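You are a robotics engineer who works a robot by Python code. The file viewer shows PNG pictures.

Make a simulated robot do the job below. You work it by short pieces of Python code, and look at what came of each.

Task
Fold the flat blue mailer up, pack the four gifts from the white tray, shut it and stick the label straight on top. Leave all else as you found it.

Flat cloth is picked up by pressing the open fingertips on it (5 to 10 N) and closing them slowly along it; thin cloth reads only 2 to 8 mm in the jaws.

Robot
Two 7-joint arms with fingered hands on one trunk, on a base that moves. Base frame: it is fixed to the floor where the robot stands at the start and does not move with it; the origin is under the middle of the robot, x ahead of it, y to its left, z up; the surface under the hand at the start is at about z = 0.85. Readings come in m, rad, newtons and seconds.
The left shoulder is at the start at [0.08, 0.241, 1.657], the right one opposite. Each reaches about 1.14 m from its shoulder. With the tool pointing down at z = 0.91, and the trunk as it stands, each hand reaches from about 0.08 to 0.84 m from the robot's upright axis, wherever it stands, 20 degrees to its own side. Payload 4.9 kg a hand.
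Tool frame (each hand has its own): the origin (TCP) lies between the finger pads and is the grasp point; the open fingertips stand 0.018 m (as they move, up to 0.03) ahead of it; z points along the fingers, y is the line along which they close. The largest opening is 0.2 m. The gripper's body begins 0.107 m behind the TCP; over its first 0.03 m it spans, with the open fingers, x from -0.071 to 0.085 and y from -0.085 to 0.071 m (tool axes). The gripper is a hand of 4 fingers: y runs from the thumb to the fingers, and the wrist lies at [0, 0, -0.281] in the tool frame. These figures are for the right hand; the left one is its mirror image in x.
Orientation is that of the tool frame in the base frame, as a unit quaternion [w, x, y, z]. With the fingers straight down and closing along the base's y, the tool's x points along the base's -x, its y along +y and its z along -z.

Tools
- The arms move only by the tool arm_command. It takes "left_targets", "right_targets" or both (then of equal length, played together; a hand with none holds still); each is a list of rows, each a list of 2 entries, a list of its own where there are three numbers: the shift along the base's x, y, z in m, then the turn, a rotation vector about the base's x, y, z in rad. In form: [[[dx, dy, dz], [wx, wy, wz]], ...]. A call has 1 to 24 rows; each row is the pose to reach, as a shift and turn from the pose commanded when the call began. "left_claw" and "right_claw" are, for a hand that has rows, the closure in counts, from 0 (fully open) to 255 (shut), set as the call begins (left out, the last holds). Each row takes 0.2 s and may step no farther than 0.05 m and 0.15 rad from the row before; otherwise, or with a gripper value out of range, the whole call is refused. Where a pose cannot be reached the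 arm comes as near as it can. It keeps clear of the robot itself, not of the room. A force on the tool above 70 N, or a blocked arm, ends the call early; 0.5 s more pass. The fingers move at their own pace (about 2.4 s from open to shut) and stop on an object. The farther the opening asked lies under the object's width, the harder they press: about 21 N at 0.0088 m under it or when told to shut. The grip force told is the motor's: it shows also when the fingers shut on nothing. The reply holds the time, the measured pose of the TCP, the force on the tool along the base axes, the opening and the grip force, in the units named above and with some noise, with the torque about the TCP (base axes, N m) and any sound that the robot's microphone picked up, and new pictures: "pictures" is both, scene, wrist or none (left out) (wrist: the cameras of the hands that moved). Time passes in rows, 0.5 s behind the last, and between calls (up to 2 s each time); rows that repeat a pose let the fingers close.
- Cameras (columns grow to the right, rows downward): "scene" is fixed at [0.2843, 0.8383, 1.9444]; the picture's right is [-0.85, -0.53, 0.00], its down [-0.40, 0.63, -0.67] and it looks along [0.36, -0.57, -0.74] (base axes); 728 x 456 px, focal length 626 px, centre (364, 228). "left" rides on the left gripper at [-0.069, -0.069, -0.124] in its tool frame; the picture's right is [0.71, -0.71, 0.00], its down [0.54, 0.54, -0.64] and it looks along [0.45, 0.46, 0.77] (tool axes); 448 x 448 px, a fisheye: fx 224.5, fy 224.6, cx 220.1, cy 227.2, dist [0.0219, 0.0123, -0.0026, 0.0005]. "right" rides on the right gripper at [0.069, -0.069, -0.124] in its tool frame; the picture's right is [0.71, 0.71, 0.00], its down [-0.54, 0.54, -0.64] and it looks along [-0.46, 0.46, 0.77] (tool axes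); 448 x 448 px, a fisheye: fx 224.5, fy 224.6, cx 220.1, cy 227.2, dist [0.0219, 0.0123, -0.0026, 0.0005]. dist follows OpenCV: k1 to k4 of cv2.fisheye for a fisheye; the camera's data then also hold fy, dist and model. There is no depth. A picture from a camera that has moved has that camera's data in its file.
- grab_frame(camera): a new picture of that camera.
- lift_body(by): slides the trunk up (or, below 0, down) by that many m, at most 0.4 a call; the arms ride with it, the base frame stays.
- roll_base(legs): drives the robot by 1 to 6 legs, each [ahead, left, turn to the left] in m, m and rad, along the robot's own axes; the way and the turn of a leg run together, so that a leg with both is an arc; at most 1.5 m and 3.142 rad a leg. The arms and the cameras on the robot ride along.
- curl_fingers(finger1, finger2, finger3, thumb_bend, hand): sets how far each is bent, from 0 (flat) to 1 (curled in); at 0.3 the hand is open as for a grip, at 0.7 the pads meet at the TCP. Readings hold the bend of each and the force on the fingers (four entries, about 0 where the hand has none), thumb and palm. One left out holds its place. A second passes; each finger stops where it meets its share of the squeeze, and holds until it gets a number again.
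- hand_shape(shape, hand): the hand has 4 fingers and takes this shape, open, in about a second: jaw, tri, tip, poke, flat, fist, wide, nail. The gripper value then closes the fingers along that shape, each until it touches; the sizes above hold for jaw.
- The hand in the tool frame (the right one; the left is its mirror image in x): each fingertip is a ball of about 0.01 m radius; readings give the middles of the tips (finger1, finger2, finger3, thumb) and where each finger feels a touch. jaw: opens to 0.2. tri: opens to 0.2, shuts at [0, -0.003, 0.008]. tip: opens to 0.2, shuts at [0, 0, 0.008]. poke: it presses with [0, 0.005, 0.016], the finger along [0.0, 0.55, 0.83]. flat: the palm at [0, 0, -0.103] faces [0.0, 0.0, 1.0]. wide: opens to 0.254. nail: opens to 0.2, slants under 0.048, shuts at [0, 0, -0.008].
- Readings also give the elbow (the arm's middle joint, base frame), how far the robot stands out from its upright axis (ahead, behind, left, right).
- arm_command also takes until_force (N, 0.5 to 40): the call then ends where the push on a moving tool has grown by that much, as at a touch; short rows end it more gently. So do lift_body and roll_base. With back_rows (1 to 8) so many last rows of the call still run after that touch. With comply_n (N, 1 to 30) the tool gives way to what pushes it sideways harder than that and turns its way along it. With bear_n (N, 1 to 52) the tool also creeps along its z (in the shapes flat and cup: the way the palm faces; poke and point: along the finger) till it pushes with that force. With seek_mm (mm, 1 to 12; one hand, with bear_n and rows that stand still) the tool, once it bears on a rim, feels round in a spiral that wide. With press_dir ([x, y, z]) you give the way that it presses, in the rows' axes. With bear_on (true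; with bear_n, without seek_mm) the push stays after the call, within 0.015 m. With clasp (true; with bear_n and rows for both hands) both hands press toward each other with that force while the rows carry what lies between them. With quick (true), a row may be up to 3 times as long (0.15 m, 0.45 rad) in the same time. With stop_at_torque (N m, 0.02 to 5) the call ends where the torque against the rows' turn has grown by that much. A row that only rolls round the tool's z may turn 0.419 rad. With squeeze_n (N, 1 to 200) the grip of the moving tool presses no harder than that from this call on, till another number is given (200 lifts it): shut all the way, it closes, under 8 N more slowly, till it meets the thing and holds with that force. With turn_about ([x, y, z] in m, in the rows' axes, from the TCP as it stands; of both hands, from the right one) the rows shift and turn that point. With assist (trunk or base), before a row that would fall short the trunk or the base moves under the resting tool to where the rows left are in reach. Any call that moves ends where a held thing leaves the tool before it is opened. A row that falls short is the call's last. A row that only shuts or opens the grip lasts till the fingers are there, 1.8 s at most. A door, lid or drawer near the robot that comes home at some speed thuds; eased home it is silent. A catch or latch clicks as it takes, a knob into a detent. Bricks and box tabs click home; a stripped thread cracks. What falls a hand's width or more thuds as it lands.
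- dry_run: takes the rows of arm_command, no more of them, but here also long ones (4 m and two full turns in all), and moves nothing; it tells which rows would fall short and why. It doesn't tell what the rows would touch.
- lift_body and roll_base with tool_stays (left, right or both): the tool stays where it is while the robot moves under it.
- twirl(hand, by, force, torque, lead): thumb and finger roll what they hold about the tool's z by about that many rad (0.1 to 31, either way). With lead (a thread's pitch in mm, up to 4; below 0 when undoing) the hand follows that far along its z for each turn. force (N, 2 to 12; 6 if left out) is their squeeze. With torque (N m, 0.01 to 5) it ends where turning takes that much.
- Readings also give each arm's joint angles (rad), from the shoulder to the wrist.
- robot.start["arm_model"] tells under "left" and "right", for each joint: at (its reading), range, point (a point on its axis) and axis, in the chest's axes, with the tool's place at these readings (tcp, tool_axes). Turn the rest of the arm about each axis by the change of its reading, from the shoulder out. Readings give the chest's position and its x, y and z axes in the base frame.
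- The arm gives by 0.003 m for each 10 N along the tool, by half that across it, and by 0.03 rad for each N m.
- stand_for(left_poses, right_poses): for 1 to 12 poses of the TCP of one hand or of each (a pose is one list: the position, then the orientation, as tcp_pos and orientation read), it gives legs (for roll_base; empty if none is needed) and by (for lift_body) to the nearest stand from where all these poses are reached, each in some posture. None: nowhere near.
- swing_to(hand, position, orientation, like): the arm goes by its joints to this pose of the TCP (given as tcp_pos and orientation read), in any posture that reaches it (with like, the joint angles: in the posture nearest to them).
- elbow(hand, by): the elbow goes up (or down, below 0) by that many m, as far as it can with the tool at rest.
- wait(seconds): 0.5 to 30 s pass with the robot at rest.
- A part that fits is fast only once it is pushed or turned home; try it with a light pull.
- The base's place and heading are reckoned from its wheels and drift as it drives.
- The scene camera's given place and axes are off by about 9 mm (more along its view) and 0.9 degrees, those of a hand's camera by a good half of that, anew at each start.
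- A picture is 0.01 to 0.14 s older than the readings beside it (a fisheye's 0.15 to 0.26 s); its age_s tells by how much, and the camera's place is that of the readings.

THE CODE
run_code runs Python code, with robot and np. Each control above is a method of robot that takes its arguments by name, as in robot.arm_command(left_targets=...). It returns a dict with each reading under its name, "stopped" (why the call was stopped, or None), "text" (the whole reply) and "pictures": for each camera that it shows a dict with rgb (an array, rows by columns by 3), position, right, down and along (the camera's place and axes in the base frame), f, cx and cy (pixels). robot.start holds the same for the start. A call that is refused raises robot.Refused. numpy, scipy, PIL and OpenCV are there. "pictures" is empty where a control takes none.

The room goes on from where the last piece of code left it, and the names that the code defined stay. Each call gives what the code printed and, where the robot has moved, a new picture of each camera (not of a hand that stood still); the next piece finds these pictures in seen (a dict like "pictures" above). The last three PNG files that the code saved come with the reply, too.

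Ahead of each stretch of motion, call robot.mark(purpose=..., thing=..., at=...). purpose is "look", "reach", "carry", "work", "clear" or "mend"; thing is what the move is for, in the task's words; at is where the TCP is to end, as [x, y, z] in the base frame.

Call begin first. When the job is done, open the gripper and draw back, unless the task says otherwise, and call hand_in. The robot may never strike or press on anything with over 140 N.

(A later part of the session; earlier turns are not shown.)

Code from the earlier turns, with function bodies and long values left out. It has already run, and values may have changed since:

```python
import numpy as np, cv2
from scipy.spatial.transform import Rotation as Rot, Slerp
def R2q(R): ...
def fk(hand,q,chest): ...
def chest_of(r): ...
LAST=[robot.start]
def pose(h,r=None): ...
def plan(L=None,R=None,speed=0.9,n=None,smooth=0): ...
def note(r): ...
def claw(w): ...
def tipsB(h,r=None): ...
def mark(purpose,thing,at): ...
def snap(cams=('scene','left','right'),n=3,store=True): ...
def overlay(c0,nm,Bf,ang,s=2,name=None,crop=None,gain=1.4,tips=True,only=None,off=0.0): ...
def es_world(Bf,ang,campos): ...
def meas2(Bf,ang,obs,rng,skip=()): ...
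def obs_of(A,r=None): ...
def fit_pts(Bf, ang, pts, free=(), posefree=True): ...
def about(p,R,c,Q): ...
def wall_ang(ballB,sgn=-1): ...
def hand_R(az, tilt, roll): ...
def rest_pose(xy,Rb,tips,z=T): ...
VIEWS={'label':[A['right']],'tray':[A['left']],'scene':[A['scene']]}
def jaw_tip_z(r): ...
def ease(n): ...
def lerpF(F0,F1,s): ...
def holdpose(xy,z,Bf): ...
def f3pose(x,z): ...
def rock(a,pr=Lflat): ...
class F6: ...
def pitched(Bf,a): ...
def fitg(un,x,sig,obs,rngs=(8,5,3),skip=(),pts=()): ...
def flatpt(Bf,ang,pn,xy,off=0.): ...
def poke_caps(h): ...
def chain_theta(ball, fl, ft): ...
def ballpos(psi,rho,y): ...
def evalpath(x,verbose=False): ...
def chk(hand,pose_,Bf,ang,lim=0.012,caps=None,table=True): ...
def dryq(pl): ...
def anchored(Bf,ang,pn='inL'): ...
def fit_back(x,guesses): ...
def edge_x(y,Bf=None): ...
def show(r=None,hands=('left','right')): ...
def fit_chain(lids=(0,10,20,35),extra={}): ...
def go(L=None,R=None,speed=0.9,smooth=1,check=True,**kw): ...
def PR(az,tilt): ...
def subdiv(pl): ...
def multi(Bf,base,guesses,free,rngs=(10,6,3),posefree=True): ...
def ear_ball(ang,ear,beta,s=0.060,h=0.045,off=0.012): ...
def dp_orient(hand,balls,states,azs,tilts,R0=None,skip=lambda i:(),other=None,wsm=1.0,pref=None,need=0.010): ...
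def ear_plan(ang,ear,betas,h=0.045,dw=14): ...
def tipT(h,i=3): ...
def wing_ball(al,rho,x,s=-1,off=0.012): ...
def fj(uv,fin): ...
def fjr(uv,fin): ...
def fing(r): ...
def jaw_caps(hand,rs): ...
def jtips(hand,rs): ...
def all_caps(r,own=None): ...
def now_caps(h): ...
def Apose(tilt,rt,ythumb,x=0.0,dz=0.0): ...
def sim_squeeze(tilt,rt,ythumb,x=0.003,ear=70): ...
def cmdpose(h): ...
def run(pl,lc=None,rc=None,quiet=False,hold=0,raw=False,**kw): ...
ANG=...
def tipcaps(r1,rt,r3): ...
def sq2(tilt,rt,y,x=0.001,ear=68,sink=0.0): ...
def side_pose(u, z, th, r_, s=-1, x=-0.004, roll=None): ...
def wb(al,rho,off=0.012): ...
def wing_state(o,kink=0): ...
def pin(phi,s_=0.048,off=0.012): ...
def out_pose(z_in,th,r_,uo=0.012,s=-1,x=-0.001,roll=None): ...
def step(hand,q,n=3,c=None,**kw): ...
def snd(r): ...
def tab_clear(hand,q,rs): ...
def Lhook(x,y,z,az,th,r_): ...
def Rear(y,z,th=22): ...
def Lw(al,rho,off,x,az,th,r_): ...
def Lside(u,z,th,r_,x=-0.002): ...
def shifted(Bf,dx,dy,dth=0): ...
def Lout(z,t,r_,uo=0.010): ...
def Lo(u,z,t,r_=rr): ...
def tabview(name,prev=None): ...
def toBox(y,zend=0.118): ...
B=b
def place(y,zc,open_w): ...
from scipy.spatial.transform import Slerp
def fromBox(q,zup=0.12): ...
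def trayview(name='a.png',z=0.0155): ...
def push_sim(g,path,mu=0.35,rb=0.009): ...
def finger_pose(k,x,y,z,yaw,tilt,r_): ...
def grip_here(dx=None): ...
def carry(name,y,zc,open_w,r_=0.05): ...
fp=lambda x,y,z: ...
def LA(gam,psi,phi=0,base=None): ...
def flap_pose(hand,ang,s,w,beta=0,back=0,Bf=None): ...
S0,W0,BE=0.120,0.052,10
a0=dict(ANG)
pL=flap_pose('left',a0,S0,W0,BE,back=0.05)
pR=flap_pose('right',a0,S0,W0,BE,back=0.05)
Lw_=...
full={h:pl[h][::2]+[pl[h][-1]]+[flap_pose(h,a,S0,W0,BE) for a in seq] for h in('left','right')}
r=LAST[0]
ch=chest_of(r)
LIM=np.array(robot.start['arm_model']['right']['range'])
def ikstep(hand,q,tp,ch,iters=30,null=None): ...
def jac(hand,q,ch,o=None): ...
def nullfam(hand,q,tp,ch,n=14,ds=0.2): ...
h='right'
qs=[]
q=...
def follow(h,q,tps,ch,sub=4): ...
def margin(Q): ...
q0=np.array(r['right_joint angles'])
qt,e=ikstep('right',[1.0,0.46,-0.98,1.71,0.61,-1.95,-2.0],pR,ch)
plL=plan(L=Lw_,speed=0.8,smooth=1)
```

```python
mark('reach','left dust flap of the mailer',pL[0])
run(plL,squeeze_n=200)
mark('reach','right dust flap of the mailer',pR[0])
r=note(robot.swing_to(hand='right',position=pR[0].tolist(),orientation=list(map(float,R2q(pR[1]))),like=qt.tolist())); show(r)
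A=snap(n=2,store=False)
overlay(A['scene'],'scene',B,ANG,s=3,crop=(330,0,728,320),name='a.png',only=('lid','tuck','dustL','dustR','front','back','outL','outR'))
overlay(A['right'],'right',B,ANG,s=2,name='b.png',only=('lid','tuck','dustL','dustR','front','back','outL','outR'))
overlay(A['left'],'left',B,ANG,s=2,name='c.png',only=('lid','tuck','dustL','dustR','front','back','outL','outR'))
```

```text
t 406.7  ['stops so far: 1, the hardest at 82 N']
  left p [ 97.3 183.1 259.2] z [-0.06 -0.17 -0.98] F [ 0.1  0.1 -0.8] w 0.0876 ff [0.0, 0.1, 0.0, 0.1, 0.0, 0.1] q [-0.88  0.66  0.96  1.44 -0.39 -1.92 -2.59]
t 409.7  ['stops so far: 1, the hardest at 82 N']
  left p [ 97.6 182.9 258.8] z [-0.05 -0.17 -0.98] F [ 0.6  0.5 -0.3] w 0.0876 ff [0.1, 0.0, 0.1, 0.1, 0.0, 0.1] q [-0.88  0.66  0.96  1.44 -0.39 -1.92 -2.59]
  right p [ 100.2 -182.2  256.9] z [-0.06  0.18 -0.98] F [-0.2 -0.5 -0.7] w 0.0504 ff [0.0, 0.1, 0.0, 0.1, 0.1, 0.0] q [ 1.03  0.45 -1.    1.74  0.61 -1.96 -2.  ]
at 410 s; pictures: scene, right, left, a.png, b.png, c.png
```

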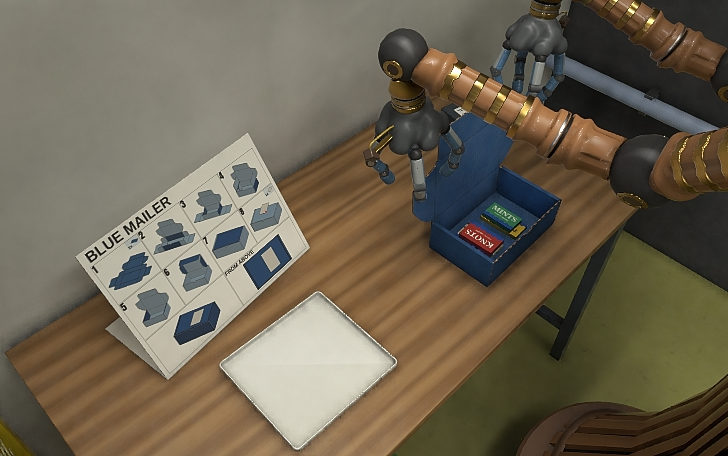

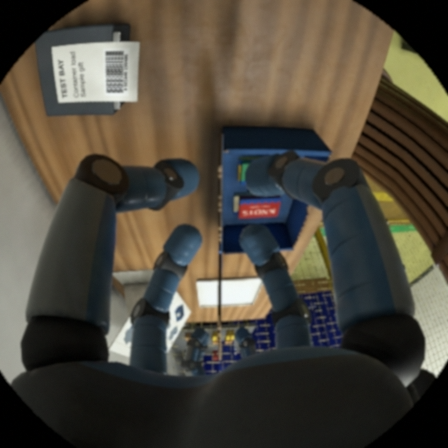

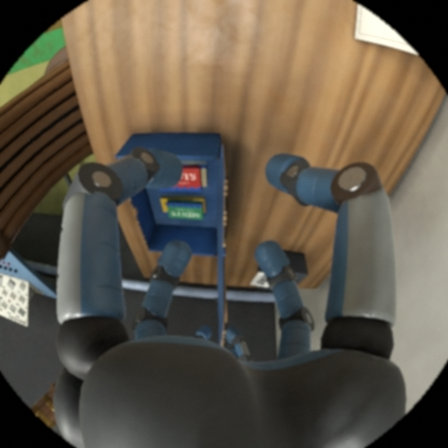

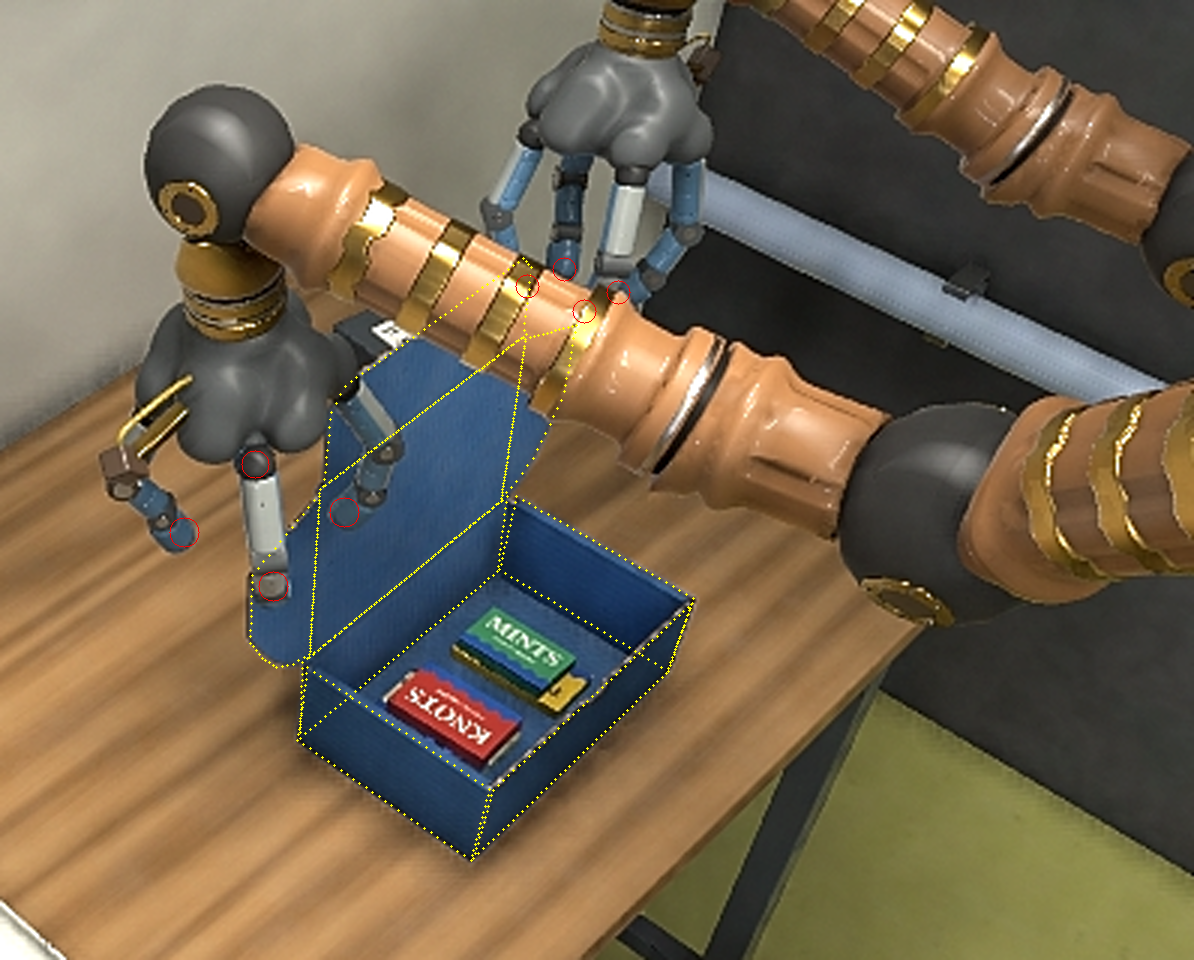

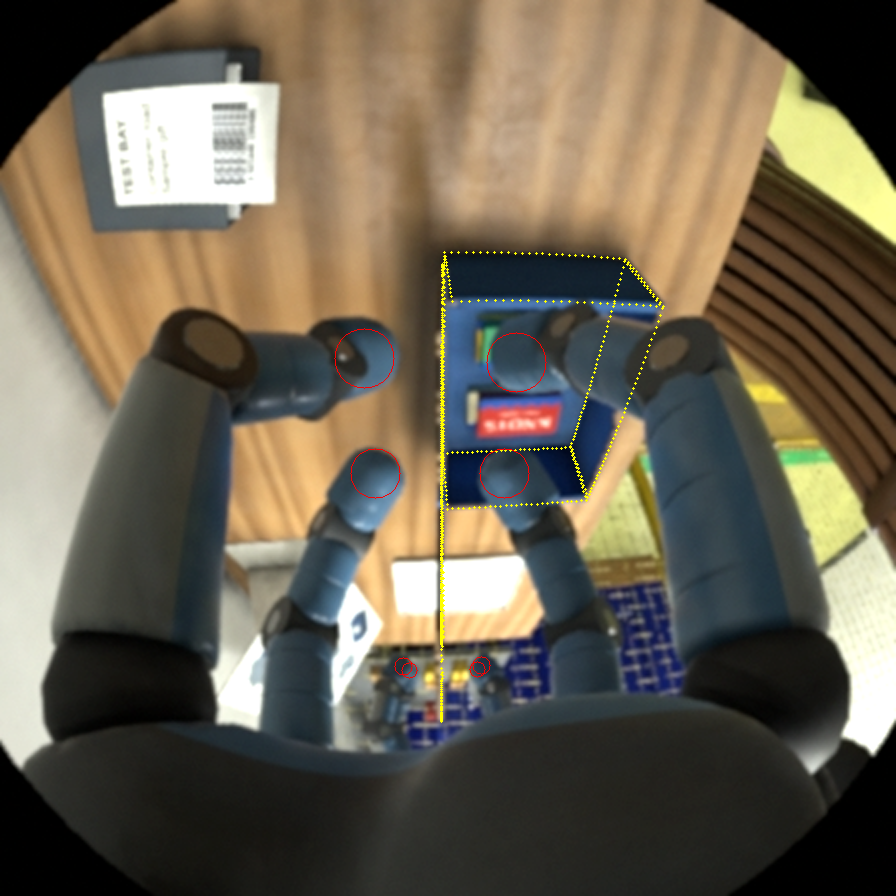

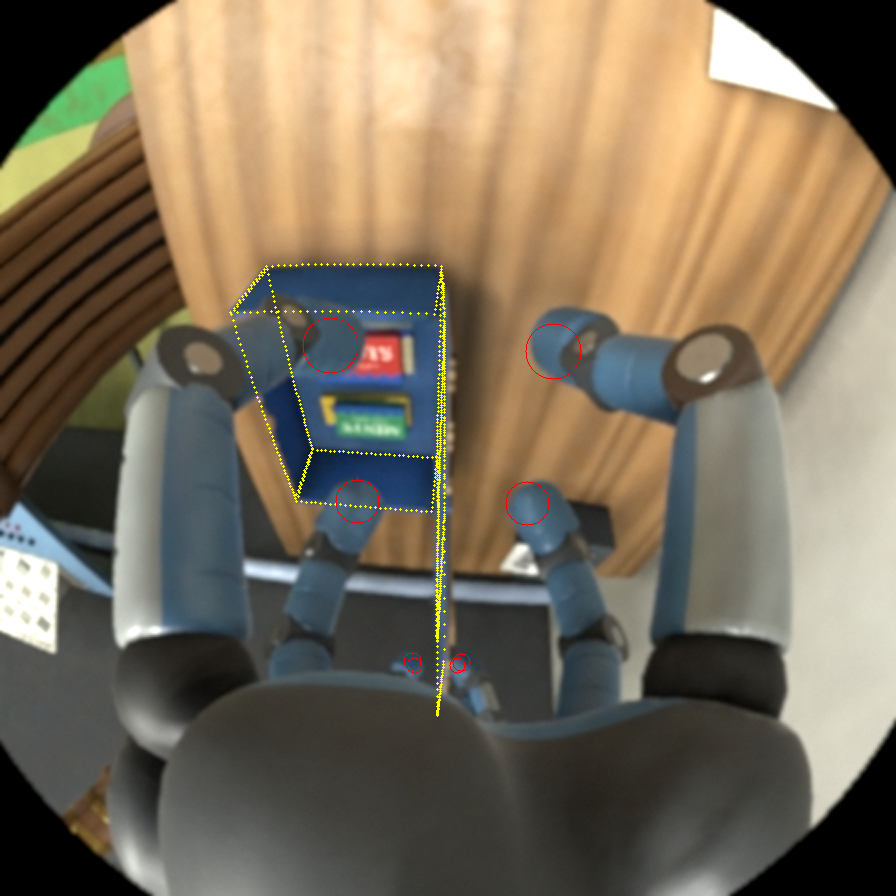

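```python
VIEWS['label2']=dict(A)
b_,a_=multi(B,ANG,[{}],('lid','tuck','dustL','dustR'),rngs=(5,3,2),posefree=True)
for h in('left','right'):
    print(h,np.round(B.l(flap_pose(h,a_,S0,W0,BE,Bf=b_)[0])*1000,1),np.round(B.l(flap_pose(h,ANG,S0,W0,BE)[0])*1000,1))
seq=[LA(-3.5+8.5*t,97*t) for t in np.linspace(0,1,13)]+[LA(g,97) for g in np.linspace(12,50,8)]
full={h:[flap_pose(h,a,S0,W0,BE) for a in seq] for h in('left','right')}
dryq(full)
```

```text
n 443 [ 552.8 -145.8] -11.3 {'front': 89.0, 'lid': 1.1, 'tuck': 8.3, 'back': 85.0, 'earBR': 90.0, 'earFR': 90.0, 'topR': 90.0, 'inR': 90.0, 'outR': 90.0, 'earBL': 90.0, 'earFL': 90.0, 'dustL': 3.3, 'outL': 90.0, 'inL': 90.0, 'topL': 90.0, 'dustR': -0.2}
left [ 95.2 173.2 209. ] [ 94.9 173.4 208.9]
right [  97.2 -173.5  208.8] [  96.8 -173.4  208.8]
DRY ['right hand would fall short: row 19, 20, 21 (row 19: joint 3 at its end (1 is at the shoulder); short by 0.011 m and 0.07 rad; another posture of the arm reaches the last pose; with assist the robot looks for a place from which the rows are in reach)']
at 410 s; pictures: scene
```

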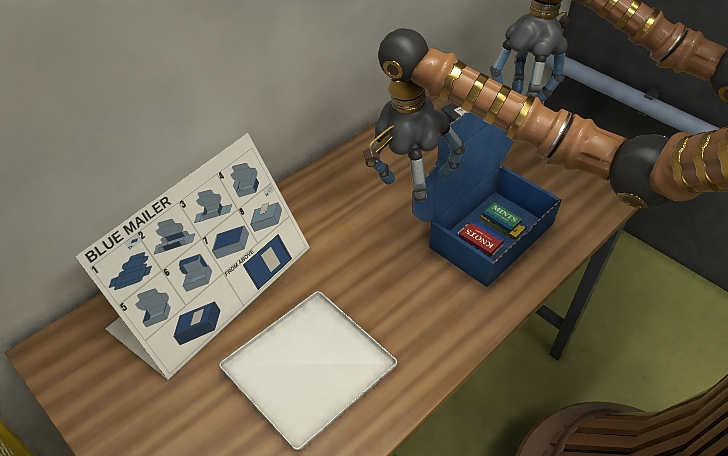

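```python
r=LAST[0]; ch=chest_of(r); print(ch)
def ch_up(ch,dz,dx=0):
    return tuple((np.array(c)+[dx,0,dz]) if np.shape(c)==(3,) else c for c in ch)
for dz in(0,0.08,0.15):
  for h in ('right','left'):
    q=np.array(r[h+'_joint angles'])
    for t in np.linspace(0,dz,6): q,e=ikstep(h,q,pose(h),ch_up(ch,t))
    c2=ch_up(ch,dz); Q=follow(h,q,full[h],c2)
    print(dz,h,'now',np.round(q,2),'\n    grasp',np.round(Q[0],2),'rolled',np.round(Q[12],2),'end',np.round(Q[-1],2),np.round(fk(h,Q[-1],c2)[2][3],2))
    if h=='right':
        for qq in nullfam(h,q,pose(h),c2,n=4,ds=0.35)[5:]:
            Q=follow(h,qq,full[h],c2); print('        ',np.round(qq,2),'rolled',np.round(Q[12],2),'end',np.round(Q[-1],2),np.round(fk(h,Q[-1],c2)[2][3],2))
```

```text
(array([ 0.0061, -0.0032,  1.6578]), array([[ 1.    ,  0.    ,  0.0041],
       [ 0.    ,  1.    , -0.0019],
       [-0.0041,  0.0019,  1.    ]]))
0 right now [ 1.02  0.46 -1.    1.71  0.61 -1.95 -2.  ] 
    grasp [ 1.03  0.42 -1.03  1.65  0.56 -1.86 -2.04] rolled [ 1.16 -0.16 -1.05  2.03 -0.18 -1.69 -0.65] end [ 0.62 -0.67 -0.31  1.89  0.16 -0.22 -1.08] [-0.11 -0.09  1.28]
         [ 0.86  0.38 -0.76  1.71  0.49 -2.   -2.1 ] rolled [ 0.86 -0.11 -0.8   2.03 -0.13 -1.7  -0.58] end [ 0.56 -0.66 -0.3   1.89  0.01 -0.22 -0.9 ] [-0.12 -0.1   1.28]
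         [ 0.68  0.34 -0.5   1.71  0.38 -2.04 -2.19] rolled [ 0.6  -0.09 -0.56  2.03 -0.11 -1.7  -0.54] end [ 0.49 -0.64 -0.28  1.89 -0.17 -0.22 -0.68] [-0.12 -0.12  1.28]
         [ 0.48  0.31 -0.25  1.71  0.28 -2.06 -2.27] rolled [ 0.34 -0.08 -0.32  2.03 -0.09 -1.7  -0.52] end [ 0.4  -0.63 -0.25  1.89 -0.39 -0.24 -0.42] [-0.13 -0.14  1.27]
         [ 0.27  0.3   0.01  1.71  0.19 -2.08 -2.34] rolled [ 0.08 -0.07 -0.08  2.03 -0.08 -1.71 -0.49] end [ 0.26 -0.61 -0.2   1.89 -0.62 -0.28 -0.12] [-0.13 -0.18  1.27]
0 left now [-0.87  0.67  0.96  1.42 -0.4  -1.91 -2.59] 
    grasp [-0.87  0.65  0.97  1.32 -0.37 -1.81 -2.59] rolled [-1.6   0.64  1.56  1.74 -0.6  -1.46 -0.91] end [-2.51  0.59  2.4   1.72 -0.29 -0.23 -0.8 ] [-0.09  0.08  1.27]
0.08 right now [ 1.04  0.41 -1.04  1.58  0.55 -1.79 -2.08] 
    grasp [ 1.03  0.38 -1.05  1.49  0.52 -1.7  -2.11] rolled [ 1.26 -0.26 -1.04  1.87 -0.23 -1.47 -0.74] end [ 0.58 -0.57 -0.29  1.64  0.26 -0.05 -1.13] [-0.09 -0.12  1.34]
         [ 0.88  0.33 -0.79  1.58  0.43 -1.84 -2.17] rolled [ 0.94 -0.17 -0.82  1.87 -0.16 -1.49 -0.62] end [ 0.56 -0.57 -0.29  1.64  0.08 -0.05 -0.94] [-0.09 -0.12  1.34]
         [ 0.69  0.29 -0.53  1.58  0.33 -1.87 -2.25] rolled [ 0.66 -0.13 -0.59  1.87 -0.12 -1.5  -0.56] end [ 0.54 -0.56 -0.28  1.64 -0.13 -0.05 -0.72] [-0.09 -0.13  1.34]
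         [ 0.49  0.27 -0.27  1.58  0.25 -1.89 -2.32] rolled [ 0.4  -0.12 -0.36  1.87 -0.1  -1.51 -0.52] end [ 0.52 -0.56 -0.28  1.64 -0.38 -0.06 -0.46] [-0.09 -0.13  1.34]
         [ 0.28  0.26 -0.    1.58  0.18 -1.9  -2.38] rolled [ 0.13 -0.11 -0.12  1.87 -0.08 -1.51 -0.49] end [ 0.48 -0.55 -0.27  1.64 -0.67 -0.07 -0.15] [-0.09 -0.14  1.34]
0.08 left now [-0.85  0.63  0.98  1.27 -0.37 -1.74 -2.57] 
    grasp [-0.83  0.63  0.98  1.14 -0.35 -1.63 -2.58] rolled [-1.6   0.58  1.6   1.58 -0.55 -1.3  -0.86] end [-2.42  0.52  2.38  1.46 -0.32 -0.05 -0.75] [-0.05  0.09  1.34]
0.15 right now [ 1.03  0.39 -1.05  1.43  0.52 -1.64 -2.14] 
    grasp [ 0.99  0.38 -1.06  1.31  0.51 -1.53 -2.15] rolled [ 1.28 -0.26 -1.02  1.7  -0.23 -1.3  -0.74] end [ 0.52 -0.46 -0.29  1.38  0.28  0.11 -1.08] [-0.06 -0.15  1.39]
         [ 0.87  0.32 -0.79  1.43  0.41 -1.69 -2.22] rolled [ 0.96 -0.17 -0.81  1.7  -0.16 -1.32 -0.62] end [ 0.56 -0.46 -0.3   1.38  0.07  0.11 -0.9 ] [-0.05 -0.15  1.39]
         [ 0.68  0.27 -0.53  1.43  0.32 -1.71 -2.29] rolled [ 0.67 -0.13 -0.58  1.7  -0.12 -1.33 -0.55] end [ 0.6  -0.47 -0.31  1.38 -0.16  0.11 -0.69] [-0.05 -0.14  1.39]
         [ 0.48  0.25 -0.26  1.43  0.24 -1.73 -2.35] rolled [ 0.4  -0.12 -0.35  1.7  -0.1  -1.34 -0.51] end [ 0.65 -0.48 -0.33  1.38 -0.43  0.12 -0.45] [-0.05 -0.13  1.39]
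         [ 0.27  0.24  0.    1.43  0.17 -1.74 -2.41] rolled [ 0.13 -0.11 -0.12  1.7  -0.08 -1.34 -0.48] end [ 0.74 -0.49 -0.35  1.38 -0.77  0.14 -0.16] [-0.04 -0.11  1.4 ]
0.15 left now [-0.8   0.62  0.99  1.1  -0.36 -1.58 -2.56] 
    grasp [-0.74  0.64  0.98  0.92 -0.37 -1.44 -2.57] rolled [-1.55  0.54  1.59  1.4  -0.53 -1.16 -0.81] end [-2.24  0.46  2.29  1.19 -0.42  0.13 -0.69] [-0.    0.08  1.4 ]
at 410 s; pictures: none, as the robot has not moved
```

```python
for dx,dz in((-0.08,0),(-0.12,0),(-0.14,-0.05)):
  for h in ('right','left'):
    q=np.array(r[h+'_joint angles'])
    for t in np.linspace(0,1,8): q,e=ikstep(h,q,pose(h),ch_up(ch,t*dz,t*dx))
    c2=ch_up(ch,dz,dx); Q=follow(h,q,full[h],c2)
    print(dx,dz,h,'now',np.round(q,2),'\n    grasp',np.round(Q[0],2),'rolled',np.round(Q[12],2),'end',np.round(Q[-1],2),np.round(fk(h,Q[-1],c2)[2][3],2),margin(Q).min())
print(robot.stand_for(left_poses=[list(map(float,np.r_[p,R2q(R_)])) for p,R_ in full['left'][::4]],right_poses=[list(map(float,np.r_[p,R2q(R_)])) for p,R_ in full['right'][::4]])['text'])
```

```text
-0.08 0 right now [ 0.83  0.63 -0.93  1.46  0.7  -1.83 -1.97] 
    grasp [ 0.82  0.6  -0.95  1.39  0.67 -1.74 -2.  ] rolled [ 0.78  0.15 -0.86  1.84  0.02 -1.69 -0.38] end [ 0.7  -0.51 -0.45  1.8  -0.13 -0.29 -0.77] [-0.13 -0.11  1.25] 0.25
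-0.08 0 left now [-0.68  0.84  0.89  1.09 -0.47 -1.77 -2.59] 
    grasp [-0.65  0.82  0.9   0.97 -0.45 -1.66 -2.58] rolled [-1.32  0.71  1.39  1.53 -0.65 -1.4  -0.94] end [-2.31  0.46  2.2   1.61 -0.3  -0.29 -0.76] [-0.09  0.09  1.25] -0.44
-0.12 0 right now [ 0.74  0.71 -0.9   1.31  0.74 -1.77 -1.98] 
    grasp [ 0.72  0.68 -0.91  1.24  0.71 -1.68 -2.01] rolled [ 0.66  0.25 -0.79  1.73  0.07 -1.66 -0.32] end [ 0.73 -0.42 -0.53  1.74 -0.26 -0.33 -0.62] [-0.14 -0.13  1.24] 0.31
-0.12 0 left now [-0.57  0.93  0.86  0.87 -0.5  -1.68 -2.56] 
    grasp [-0.53  0.93  0.86  0.71 -0.5  -1.55 -2.55] rolled [-1.19  0.75  1.31  1.4  -0.67 -1.36 -0.93] end [-2.18  0.38  2.05  1.54 -0.35 -0.32 -0.68] [-0.1   0.09  1.24] -0.31
-0.14 -0.05 right now [ 0.7   0.79 -0.86  1.31  0.78 -1.82 -1.95] 
    grasp [ 0.69  0.75 -0.88  1.24  0.75 -1.74 -1.98] rolled [ 0.6   0.33 -0.75  1.75  0.12 -1.76 -0.29] end [ 0.71 -0.4  -0.56  1.85 -0.29 -0.46 -0.58] [-0.15 -0.13  1.18] 0.24
-0.14 -0.05 left now [-0.54  1.01  0.84  0.84 -0.53 -1.73 -2.55] 
    grasp [-0.51  1.    0.84  0.71 -0.52 -1.61 -2.54] rolled [-1.14  0.8   1.25  1.43 -0.7  -1.44 -0.96] end [-2.15  0.37  1.98  1.64 -0.34 -0.45 -0.68] [-0.11  0.1   1.18] -0.28
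legs: []
by: -0.1
at 410 s; pictures: scene
```

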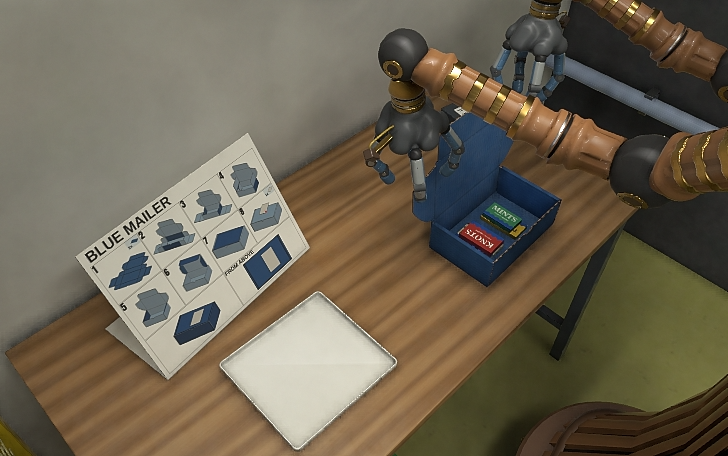

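```python
def ch_mv(ch,d): return (ch[0]+np.array(d,float),ch[1])
for d in((0,0,0),(-0.12,0,0),(-0.12,-0.08,0),(-0.15,-0.08,-0.05)):
  c2=ch_mv(ch,d)
  for h,seed in (('right',[1.2,0.9,-2.2,1.8,-0.9,-1.2,1.2]),('left',[-0.5,-0.2,-0.2,1.6,-0.9,-0.6,0.4])):
    q,e=ikstep(h,seed,full[h][-1],c2,iters=80)
    fam=[qq for qq in nullfam(h,q,full[h][-1],c2,n=12,ds=0.4)]
    print(d,h)
    for qq in fam[::2]:
        el=fk(h,qq,c2)[2][3]-c2[0]*[1,1,0]
        if abs(el[1])>0.2 and el[2]<1.5: print('     ',np.round(qq,2),np.round(el,2),margin(qq[None]).min())
```

```text
(0, 0, 0) right
      [ 3.2   0.59 -3.27  1.89 -0.81 -0.36  0.17] [-0.14 -0.22  1.26] -1.34
      [ 2.67  0.58 -3.06  1.89 -0.98 -0.62  0.59] [-0.11 -0.34  1.26] -0.8
      [ 2.05  0.66 -2.84  1.89 -0.95 -0.94  0.91] [-0.03 -0.46  1.28] -0.28
      [ 1.46  0.81 -2.74  1.89 -0.8  -1.29  1.23] [ 0.12 -0.53  1.32] -0.17
      [ 0.92  0.98 -2.76  1.89 -0.53 -1.59  1.61] [ 0.3  -0.51  1.38] -0.2
      [ 0.44  1.12 -2.88  1.89 -0.17 -1.75  2.06] [ 0.43 -0.39  1.43] -0.32
      [-0.02  1.2  -3.05  1.89  0.23 -1.74  2.53] [ 0.48 -0.23  1.46] -0.48
(0, 0, 0) left
      [ 0.09 -0.39 -0.56  1.72 -0.87 -0.44  0.09] [-0.06  0.21  1.23] 0.76
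      [-0.51 -0.31 -0.21  1.72 -0.93 -0.63  0.38] [-0.01  0.28  1.22] 0.84
      [-1.14 -0.31  0.22  1.72 -0.91 -0.79  0.57] [0.04 0.33 1.22] 0.73
      [-1.77 -0.41  0.59  1.72 -0.84 -0.98  0.78] [0.12 0.38 1.23] 0.1
      [-2.34 -0.64  0.75  1.72 -0.67 -1.25  1.09] [0.26 0.4  1.28] -0.47
      [-2.81 -0.93  0.67  1.72 -0.37 -1.49  1.5 ] [0.4  0.33 1.36] -0.94
(-0.12, 0, 0) right
      [ 0.39  1.23 -2.8   1.74 -0.08 -1.51  2.04] [ 0.46 -0.38  1.47] -0.23
      [ 0.83  1.03 -2.57  1.74 -0.4  -1.39  1.57] [ 0.34 -0.5   1.4 ] -0.0
      [ 1.3   0.76 -2.44  1.74 -0.65 -1.15  1.13] [ 0.18 -0.51  1.31] 0.12
      [ 1.84  0.5  -2.51  1.74 -0.78 -0.86  0.75] [ 0.05 -0.42  1.25] 0.03
      [ 2.45  0.36 -2.8   1.74 -0.79 -0.64  0.43] [-0.01 -0.33  1.23] -0.58
      [ 3.05  0.33 -3.19  1.74 -0.7  -0.49  0.13] [-0.03 -0.25  1.22] -1.19
(-0.12, 0, 0) left
      [ 0.12 -0.12 -0.62  1.54 -0.71 -0.5   0.07] [0.06 0.22 1.21] 1.03
      [-0.48 -0.1  -0.1   1.54 -0.73 -0.55  0.18] [0.07 0.24 1.21] 1.03
      [-1.08 -0.11  0.42  1.54 -0.74 -0.6   0.27] [0.08 0.26 1.21] 0.79
      [-1.68 -0.18  0.91  1.54 -0.75 -0.68  0.42] [0.11 0.29 1.21] 0.19
      [-2.21 -0.43  1.09  1.54 -0.69 -0.88  0.75] [0.2  0.36 1.24] -0.34
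      [-2.6  -0.79  0.94  1.54 -0.48 -1.14  1.2 ] [0.35 0.37 1.33] -0.73
      [-2.97 -1.11  0.67  1.54 -0.19 -1.29  1.66] [0.46 0.28 1.43] -1.1
(-0.12, -0.08, 0) right
      [ 3.02  0.29 -3.34  1.7  -0.92 -0.63  0.37] [-0.02 -0.24  1.22] -1.15
      [ 2.39  0.29 -2.9   1.7  -0.9  -0.78  0.55] [ 0.01 -0.31  1.22] -0.52
      [ 1.76  0.39 -2.53  1.7  -0.84 -0.97  0.76] [ 0.07 -0.38  1.23] 0.04
      [ 1.19  0.63 -2.37  1.7  -0.67 -1.23  1.07] [ 0.19 -0.45  1.28] 0.19
      [ 0.73  0.92 -2.46  1.7  -0.37 -1.47  1.49] [ 0.34 -0.45  1.36] 0.11
      [ 0.31  1.17 -2.67  1.7  -0.01 -1.56  1.95] [ 0.46 -0.34  1.45] -0.1
(-0.12, -0.08, 0) left
      [ 0.09 -0.2  -0.39  1.62 -0.38 -0.41 -0.33] [0.02 0.22 1.21] 0.95
      [-0.49 -0.18  0.07  1.62 -0.51 -0.46 -0.07] [0.04 0.26 1.21] 0.95
      [-1.09 -0.22  0.52  1.62 -0.6  -0.53  0.17] [0.06 0.31 1.21] 0.78
      [-1.67 -0.36  0.86  1.62 -0.67 -0.67  0.5 ] [0.12 0.37 1.23] 0.19
      [-2.16 -0.66  0.9   1.62 -0.63 -0.92  0.95] [0.24 0.44 1.29] -0.29
      [-2.57 -0.99  0.72  1.62 -0.44 -1.17  1.42] [0.39 0.41 1.39] -0.71
      [-2.98 -1.23  0.44  1.62 -0.17 -1.31  1.9 ] [0.48 0.29 1.48] -1.12
(-0.15, -0.08, -0.05) right
      [ 0.33  1.27 -2.63  1.79  0.03 -1.55  1.91] [ 0.48 -0.35  1.44] -0.06
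      [ 0.73  1.01 -2.4   1.79 -0.3  -1.48  1.43] [ 0.36 -0.46  1.34] 0.17
      [ 1.15  0.67 -2.28  1.79 -0.58 -1.27  0.98] [ 0.21 -0.46  1.24] 0.29
      [ 1.68  0.39 -2.4   1.79 -0.73 -1.01  0.62] [ 0.09 -0.38  1.18] 0.17
      [ 2.29  0.26 -2.78  1.79 -0.78 -0.85  0.4 ] [ 0.03 -0.31  1.17] -0.42
      [ 2.91  0.24 -3.25  1.79 -0.78 -0.73  0.23] [ 0.01 -0.25  1.16] -1.04
(-0.15, -0.08, -0.05) left
      [ 0.1  -0.15 -0.41  1.7  -0.29 -0.53 -0.41] [0.04 0.22 1.16] 0.86
      [-0.49 -0.14  0.1   1.7  -0.36 -0.56 -0.24] [0.06 0.26 1.16] 0.86
      [-1.09 -0.18  0.59  1.7  -0.43 -0.6  -0.06] [0.07 0.29 1.16] 0.78
      [-1.66 -0.32  0.97  1.7  -0.51 -0.7   0.25] [0.12 0.36 1.18] 0.2
      [-2.11 -0.64  1.01  1.7  -0.52 -0.9   0.74] [0.23 0.44 1.24] -0.24
      [-2.48 -1.    0.83  1.7  -0.4  -1.12  1.25] [0.38 0.44 1.34] -0.62
      [-2.87 -1.29  0.55  1.7  -0.19 -1.27  1.76] [0.48 0.34 1.45] -1.0
at 410 s; pictures: none, as the robot has not moved
```

```python
mark('reach','dust flaps of the mailer',pR[0])
r=note(robot.roll_base(legs=[[-0.13,-0.08,0]],tool_stays='both')); show(r)
print([l for l in r['text'].split('\n') if l.startswith(('robot x','chest pos','trunk'))])
dryq(full)
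A=snap(n=2,store=False)
b_,a_=multi(B,ANG,[{}],('lid','tuck','dustL','dustR'),rngs=(8,5,3,2),posefree=True)
ON=('lid','tuck','dustL','dustR','front','back','outL','outR')
overlay(A['scene'],'scene',B,ANG,s=3,crop=(330,0,728,320),name='a.png',only=ON)
overlay(A['right'],'right',B,ANG,s=2,name='b.png',only=ON)
overlay(A['left'],'left',B,ANG,s=2,name='c.png',only=ON)
```

```text
t 413.5  ['stops so far: 1, the hardest at 82 N']
  left p [ 97.7 182.8 257.9] z [-0.05 -0.17 -0.98] F [ 0.2 -0.1  0.3] w 0.0876 ff [0.0, 0.1, 0.0, 0.0, 0.0, 0.0] q [-0.5   0.9   0.87  0.95 -0.5  -1.72 -2.68]
  right p [  99.7 -181.4  256.9] z [-0.06  0.18 -0.98] F [ 0.8  0.1 -0.2] w 0.0504 ff [0.0, 0.0, 0.0, 0.0, 0.0, 0.0] q [ 0.64  0.69 -0.9   1.35  0.72 -1.76 -1.86]
['trunk travel left (down, up): [-0.677, 0.163]', 'robot x, y, heading: [-0.1319, -0.079, 0.002]', 'chest position: [-0.1196, -0.0817, 1.6584]']
DRY ['every row is in reach']
n 428 [ 553.1 -144.2] -11.2 {'front': 89.0, 'lid': 0.9, 'tuck': 3.3, 'back': 85.0, 'earBR': 90.0, 'earFR': 90.0, 'topR': 90.0, 'inR': 90.0, 'outR': 90.0, 'earBL': 90.0, 'earFL': 90.0, 'dustL': 4.4, 'outL': 90.0, 'inL': 90.0, 'topL': 90.0, 'dustR': -0.7}
at 414 s; pictures: scene, a.png, b.png, c.png
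```

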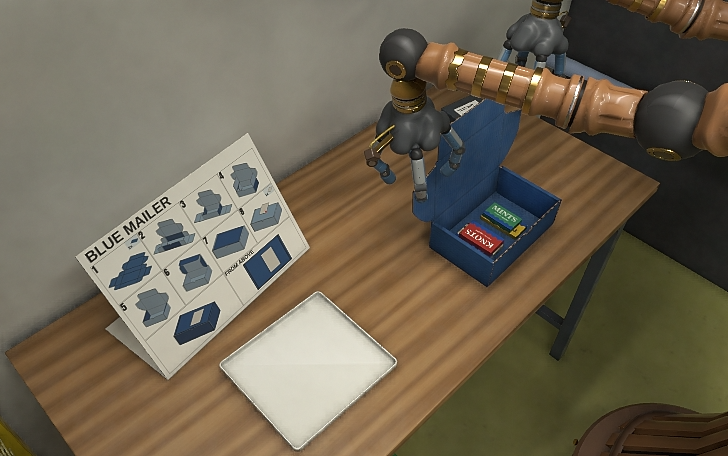

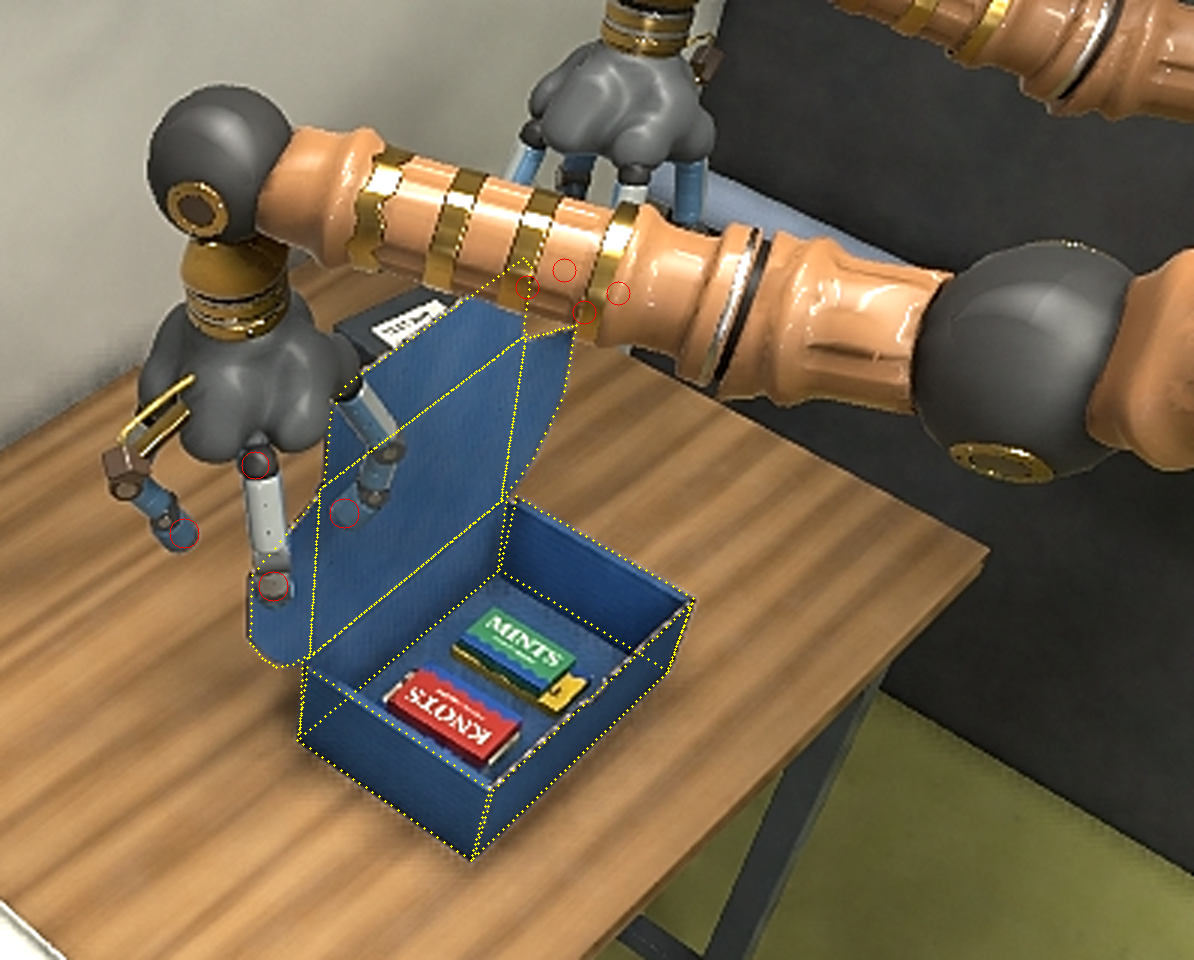

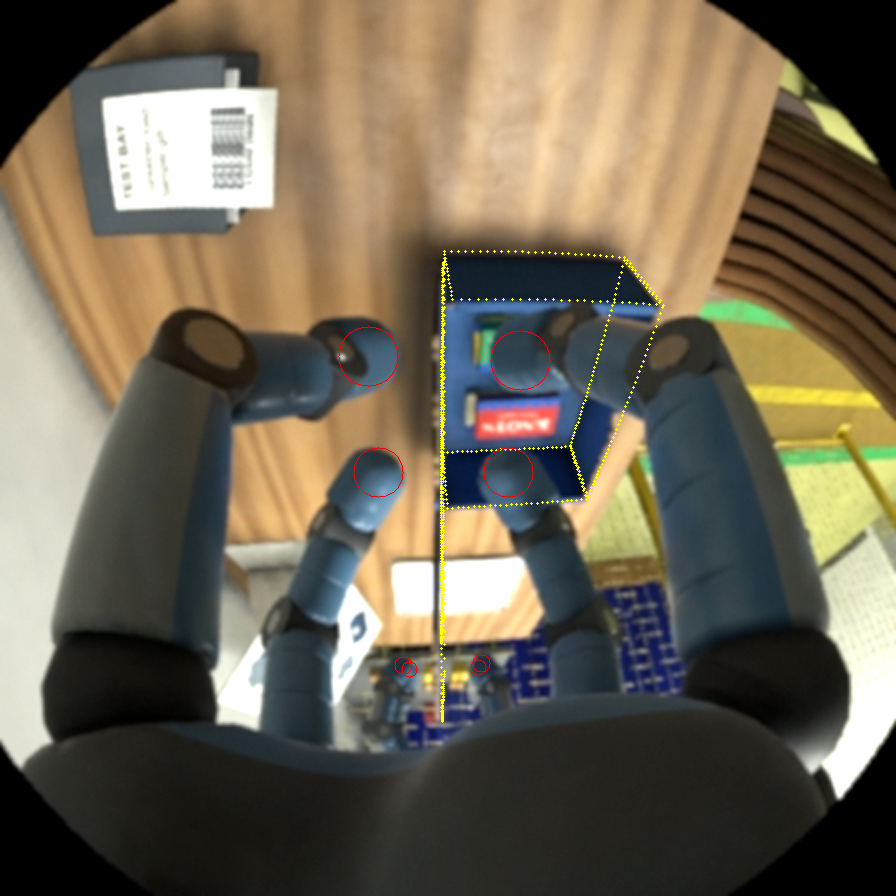

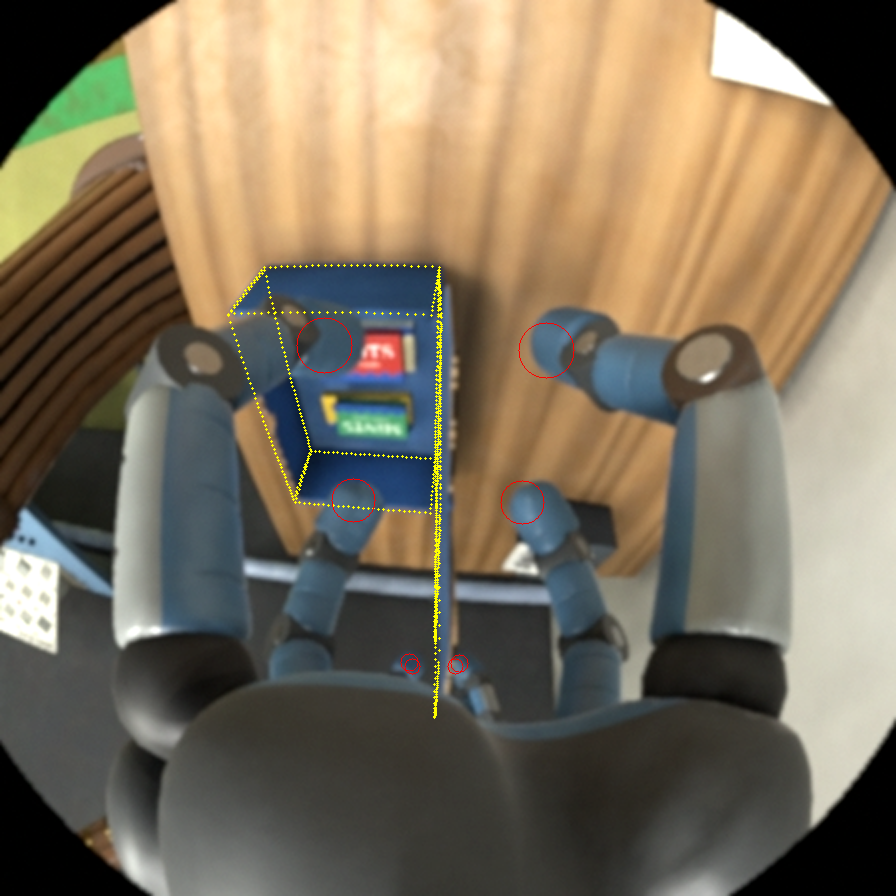

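```python
B=shifted(B,0.0015,0.0015); ANG.update(dustL=0,dustR=0)
qL=flap_pose('left',ANG,S0,W0,BE); qR=flap_pose('right',ANG,S0,W0,BE)
mark('reach','dust flaps of the mailer',qR[0])
r=run(plan(L=[qL],R=[qR],n=4),lc=claw(0.05),rc=claw(0.05),until_force=5)
if not r['stopped']:
    r=run({'left':[qL]*4,'right':[qR]*4},lc=255,rc=255)
    for h in('left','right'): print(h,np.round(tipsB(h)*1000,1).tolist(),r[h+'_gripper_force'])
A=snap(n=1,store=False)
overlay(A['right'],'right',B,ANG,s=2,name='b.png',only=ON)
overlay(A['left'],'left',B,ANG,s=2,name='c.png',only=ON)
```

```text
t 416.1  ['stops so far: 1, the hardest at 82 N']
  left p [ 99.2 174.9 210.9] z [-0.06 -0.17 -0.98] F [ 0.  -0.2 -0.2] w 0.0498 ff [0.0, 0.0, 0.0, 0.0, 0.1, 0.1] q [-0.46  0.89  0.85  0.82 -0.48 -1.62 -2.67]
  right p [  98.  -173.1  210.8] z [-0.06  0.18 -0.98] F [ 0.8  0.6 -0.2] w 0.0504 ff [0.0, 0.0, 0.0, 0.1, 0.0, 0.1] q [ 0.62  0.66 -0.91  1.27  0.7  -1.68 -1.89]
t 418.0  ['stops so far: 1, the hardest at 82 N']
  left p [ 94.  172.3 208. ] z [-0.06 -0.18 -0.98] F [-0.   0.   0.1] w 0.0049 ff [7.5, 8.7, 7.7, 0.0, 7.0, 0.0] q [-0.46  0.88  0.86  0.82 -0.47 -1.62 -2.67]
    touch [[-0.0066, -0.0026, 0.0083], [0.0009, 0.0063, 0.009], [0.0071, 0.0018, 0.0081], [-0.0031, -0.0068, 0.0079]]
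  right p [  96.8 -171.5  208.6] z [-0.05  0.17 -0.98] F [-0.2 -0.2  0.1] w 0.0062 ff [8.2, 7.6, 7.1, 0.1, 7.4, 0.1] q [ 0.62  0.66 -0.91  1.27  0.69 -1.67 -1.89]
    touch [[0.0075, -0.0031, 0.0083], [-0.0008, 0.0071, 0.0071], [-0.0062, 0.0013, 0.0082], [0.0026, -0.0068, 0.008]]
left [[84.0, 179.5, 198.9], [84.9, 163.4, 200.4], [103.0, 162.9, 199.9], [102.9, 179.8, 198.0]] 21.2
right [[86.7, -178.1, 200.4], [86.6, -162.8, 203.1], [106.2, -162.6, 201.6], [104.9, -179.3, 198.5]] 21.2
at 418 s; pictures: scene, right, left, b.png, c.png
```

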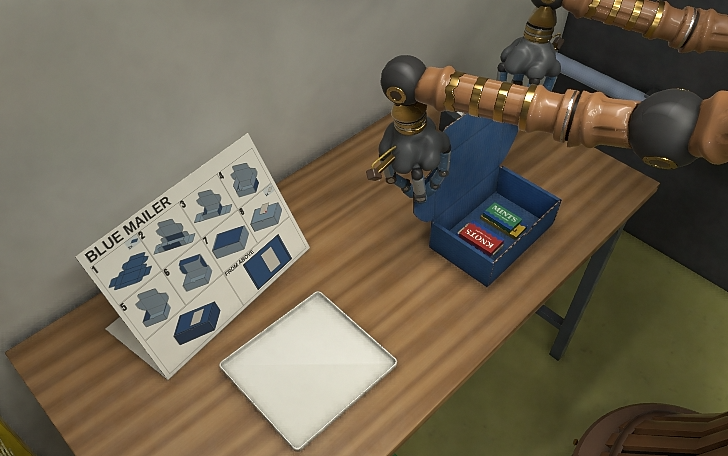

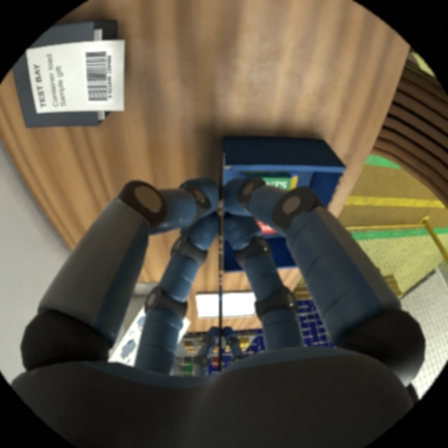

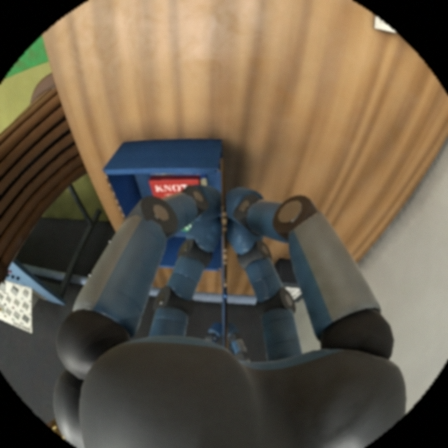

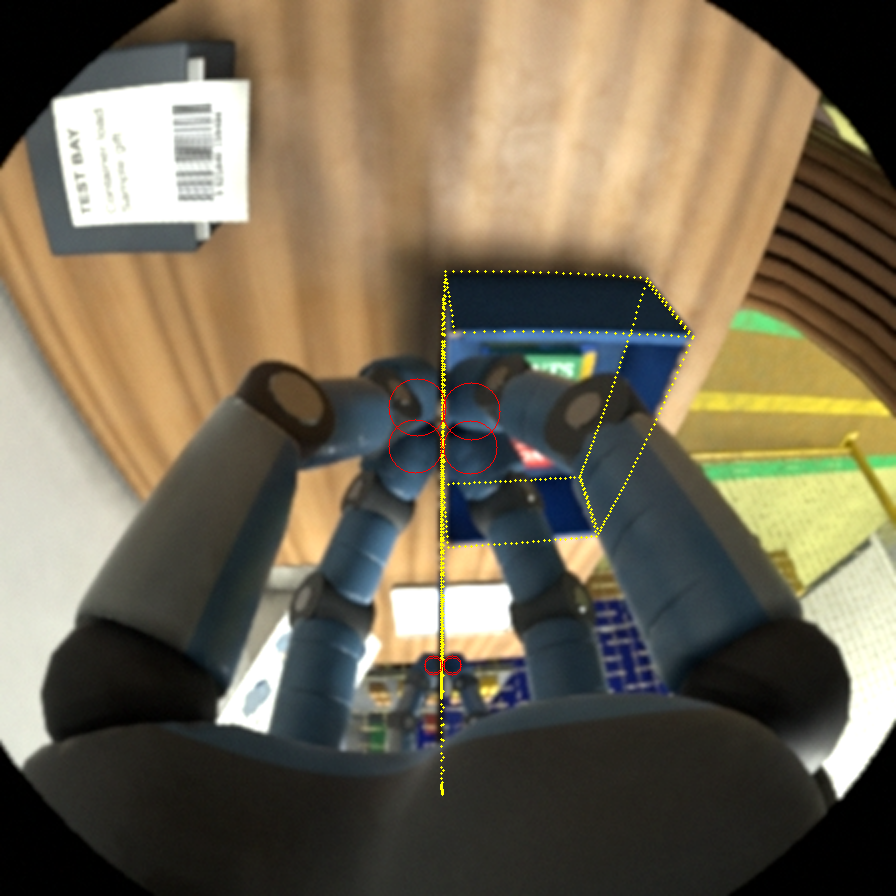

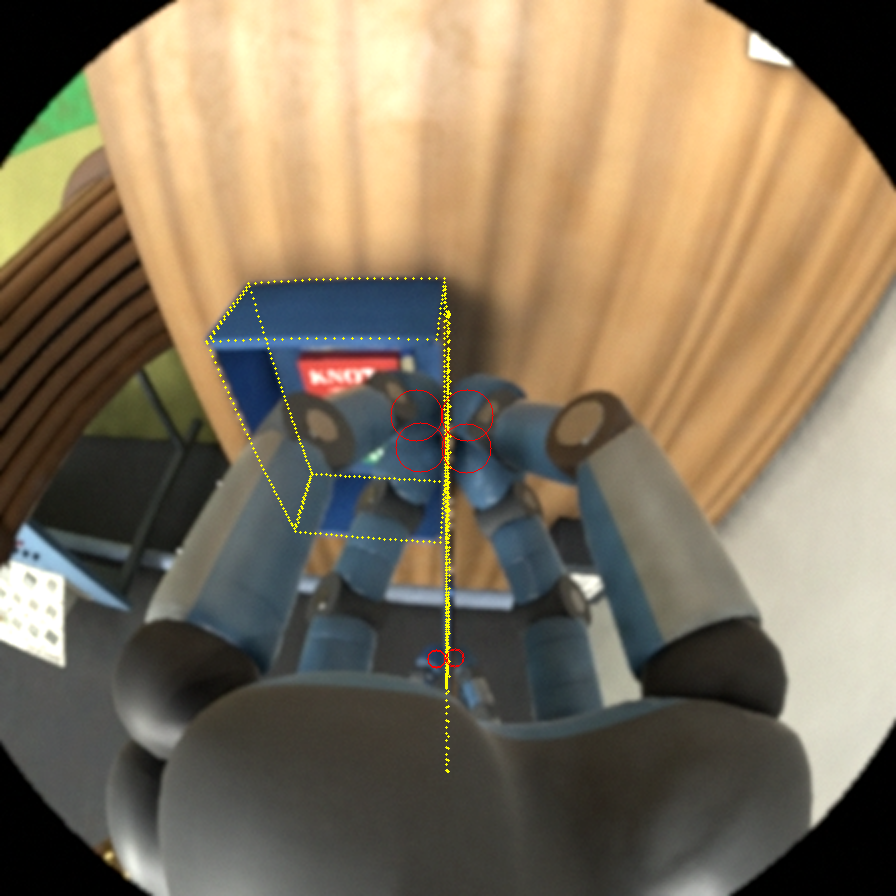

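```python
def gam_of(psi): return -3.5+8.5*psi/97
ps=np.linspace(0,45,8)[1:]
pl={h:[flap_pose(h,LA(gam_of(p),p),S0,W0,BE) for p in ps] for h in('left','right')}
mark('work','dust flaps of the mailer',pl['right'][-1][0])
r=run(pl)
for h in('left','right'): print(h,np.round(tipsB(h)*1000,1).tolist(),r[h+'_gripper_force'],np.round(B.R.T@np.array(r[h+'_moment']),2))
A=snap(n=1,store=False)
a=LA(gam_of(45),45)
overlay(A['scene'],'scene',B,a,s=3,crop=(330,0,728,320),name='a.png',only=ON)
overlay(A['right'],'right',B,a,s=2,name='b.png',only=ON)
overlay(A['left'],'left',B,a,s=2,name='c.png',only=ON)
```

```text
t 420.7  ['stops so far: 1, the hardest at 82 N']
  left p [ 50.7 158.  209.1] z [ 0.13 -0.12 -0.98] F [ 1.   1.1 -1.8] w 0.0056 ff [19.6, 26.5, 18.8, 0.0, 25.6, 0.0] q [-0.8   0.72  1.1   1.32 -0.47 -1.59 -2.  ]
    touch [[-0.0069, -0.001, 0.0086], [-0.0003, 0.0055, 0.0081], [0.0051, -0.0008, 0.0072], [-0.0011, -0.0067, 0.007]]
  right p [  49.8 -162.4  208.3] z [ 0.13  0.12 -0.98] F [-0.3 -0.1  0.1] w 0.0063 ff [22.3, 24.4, 17.0, 0.0, 24.4, 0.0] q [ 0.66  0.4  -0.84  1.6   0.37 -1.7  -1.14]
    touch [[0.0065, 0.0004, 0.008], [-0.0002, 0.0067, 0.0085], [-0.0051, 0.0011, 0.0063], [0.0033, -0.0075, 0.0068]]
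left [[40.0, 156.7, 200.0], [49.6, 146.5, 202.3], [62.0, 158.7, 203.6], [51.1, 169.4, 200.7]] 21.1 [-0.02  0.03 -0.1 ]
right [[40.3, -160.7, 199.2], [48.9, -149.7, 201.3], [61.3, -161.6, 202.5], [51.2, -174.3, 200.1]] 20.6 [-0.01  0.07  0.15]
at 421 s; pictures: scene, right, left, a.png, b.png, c.png
```

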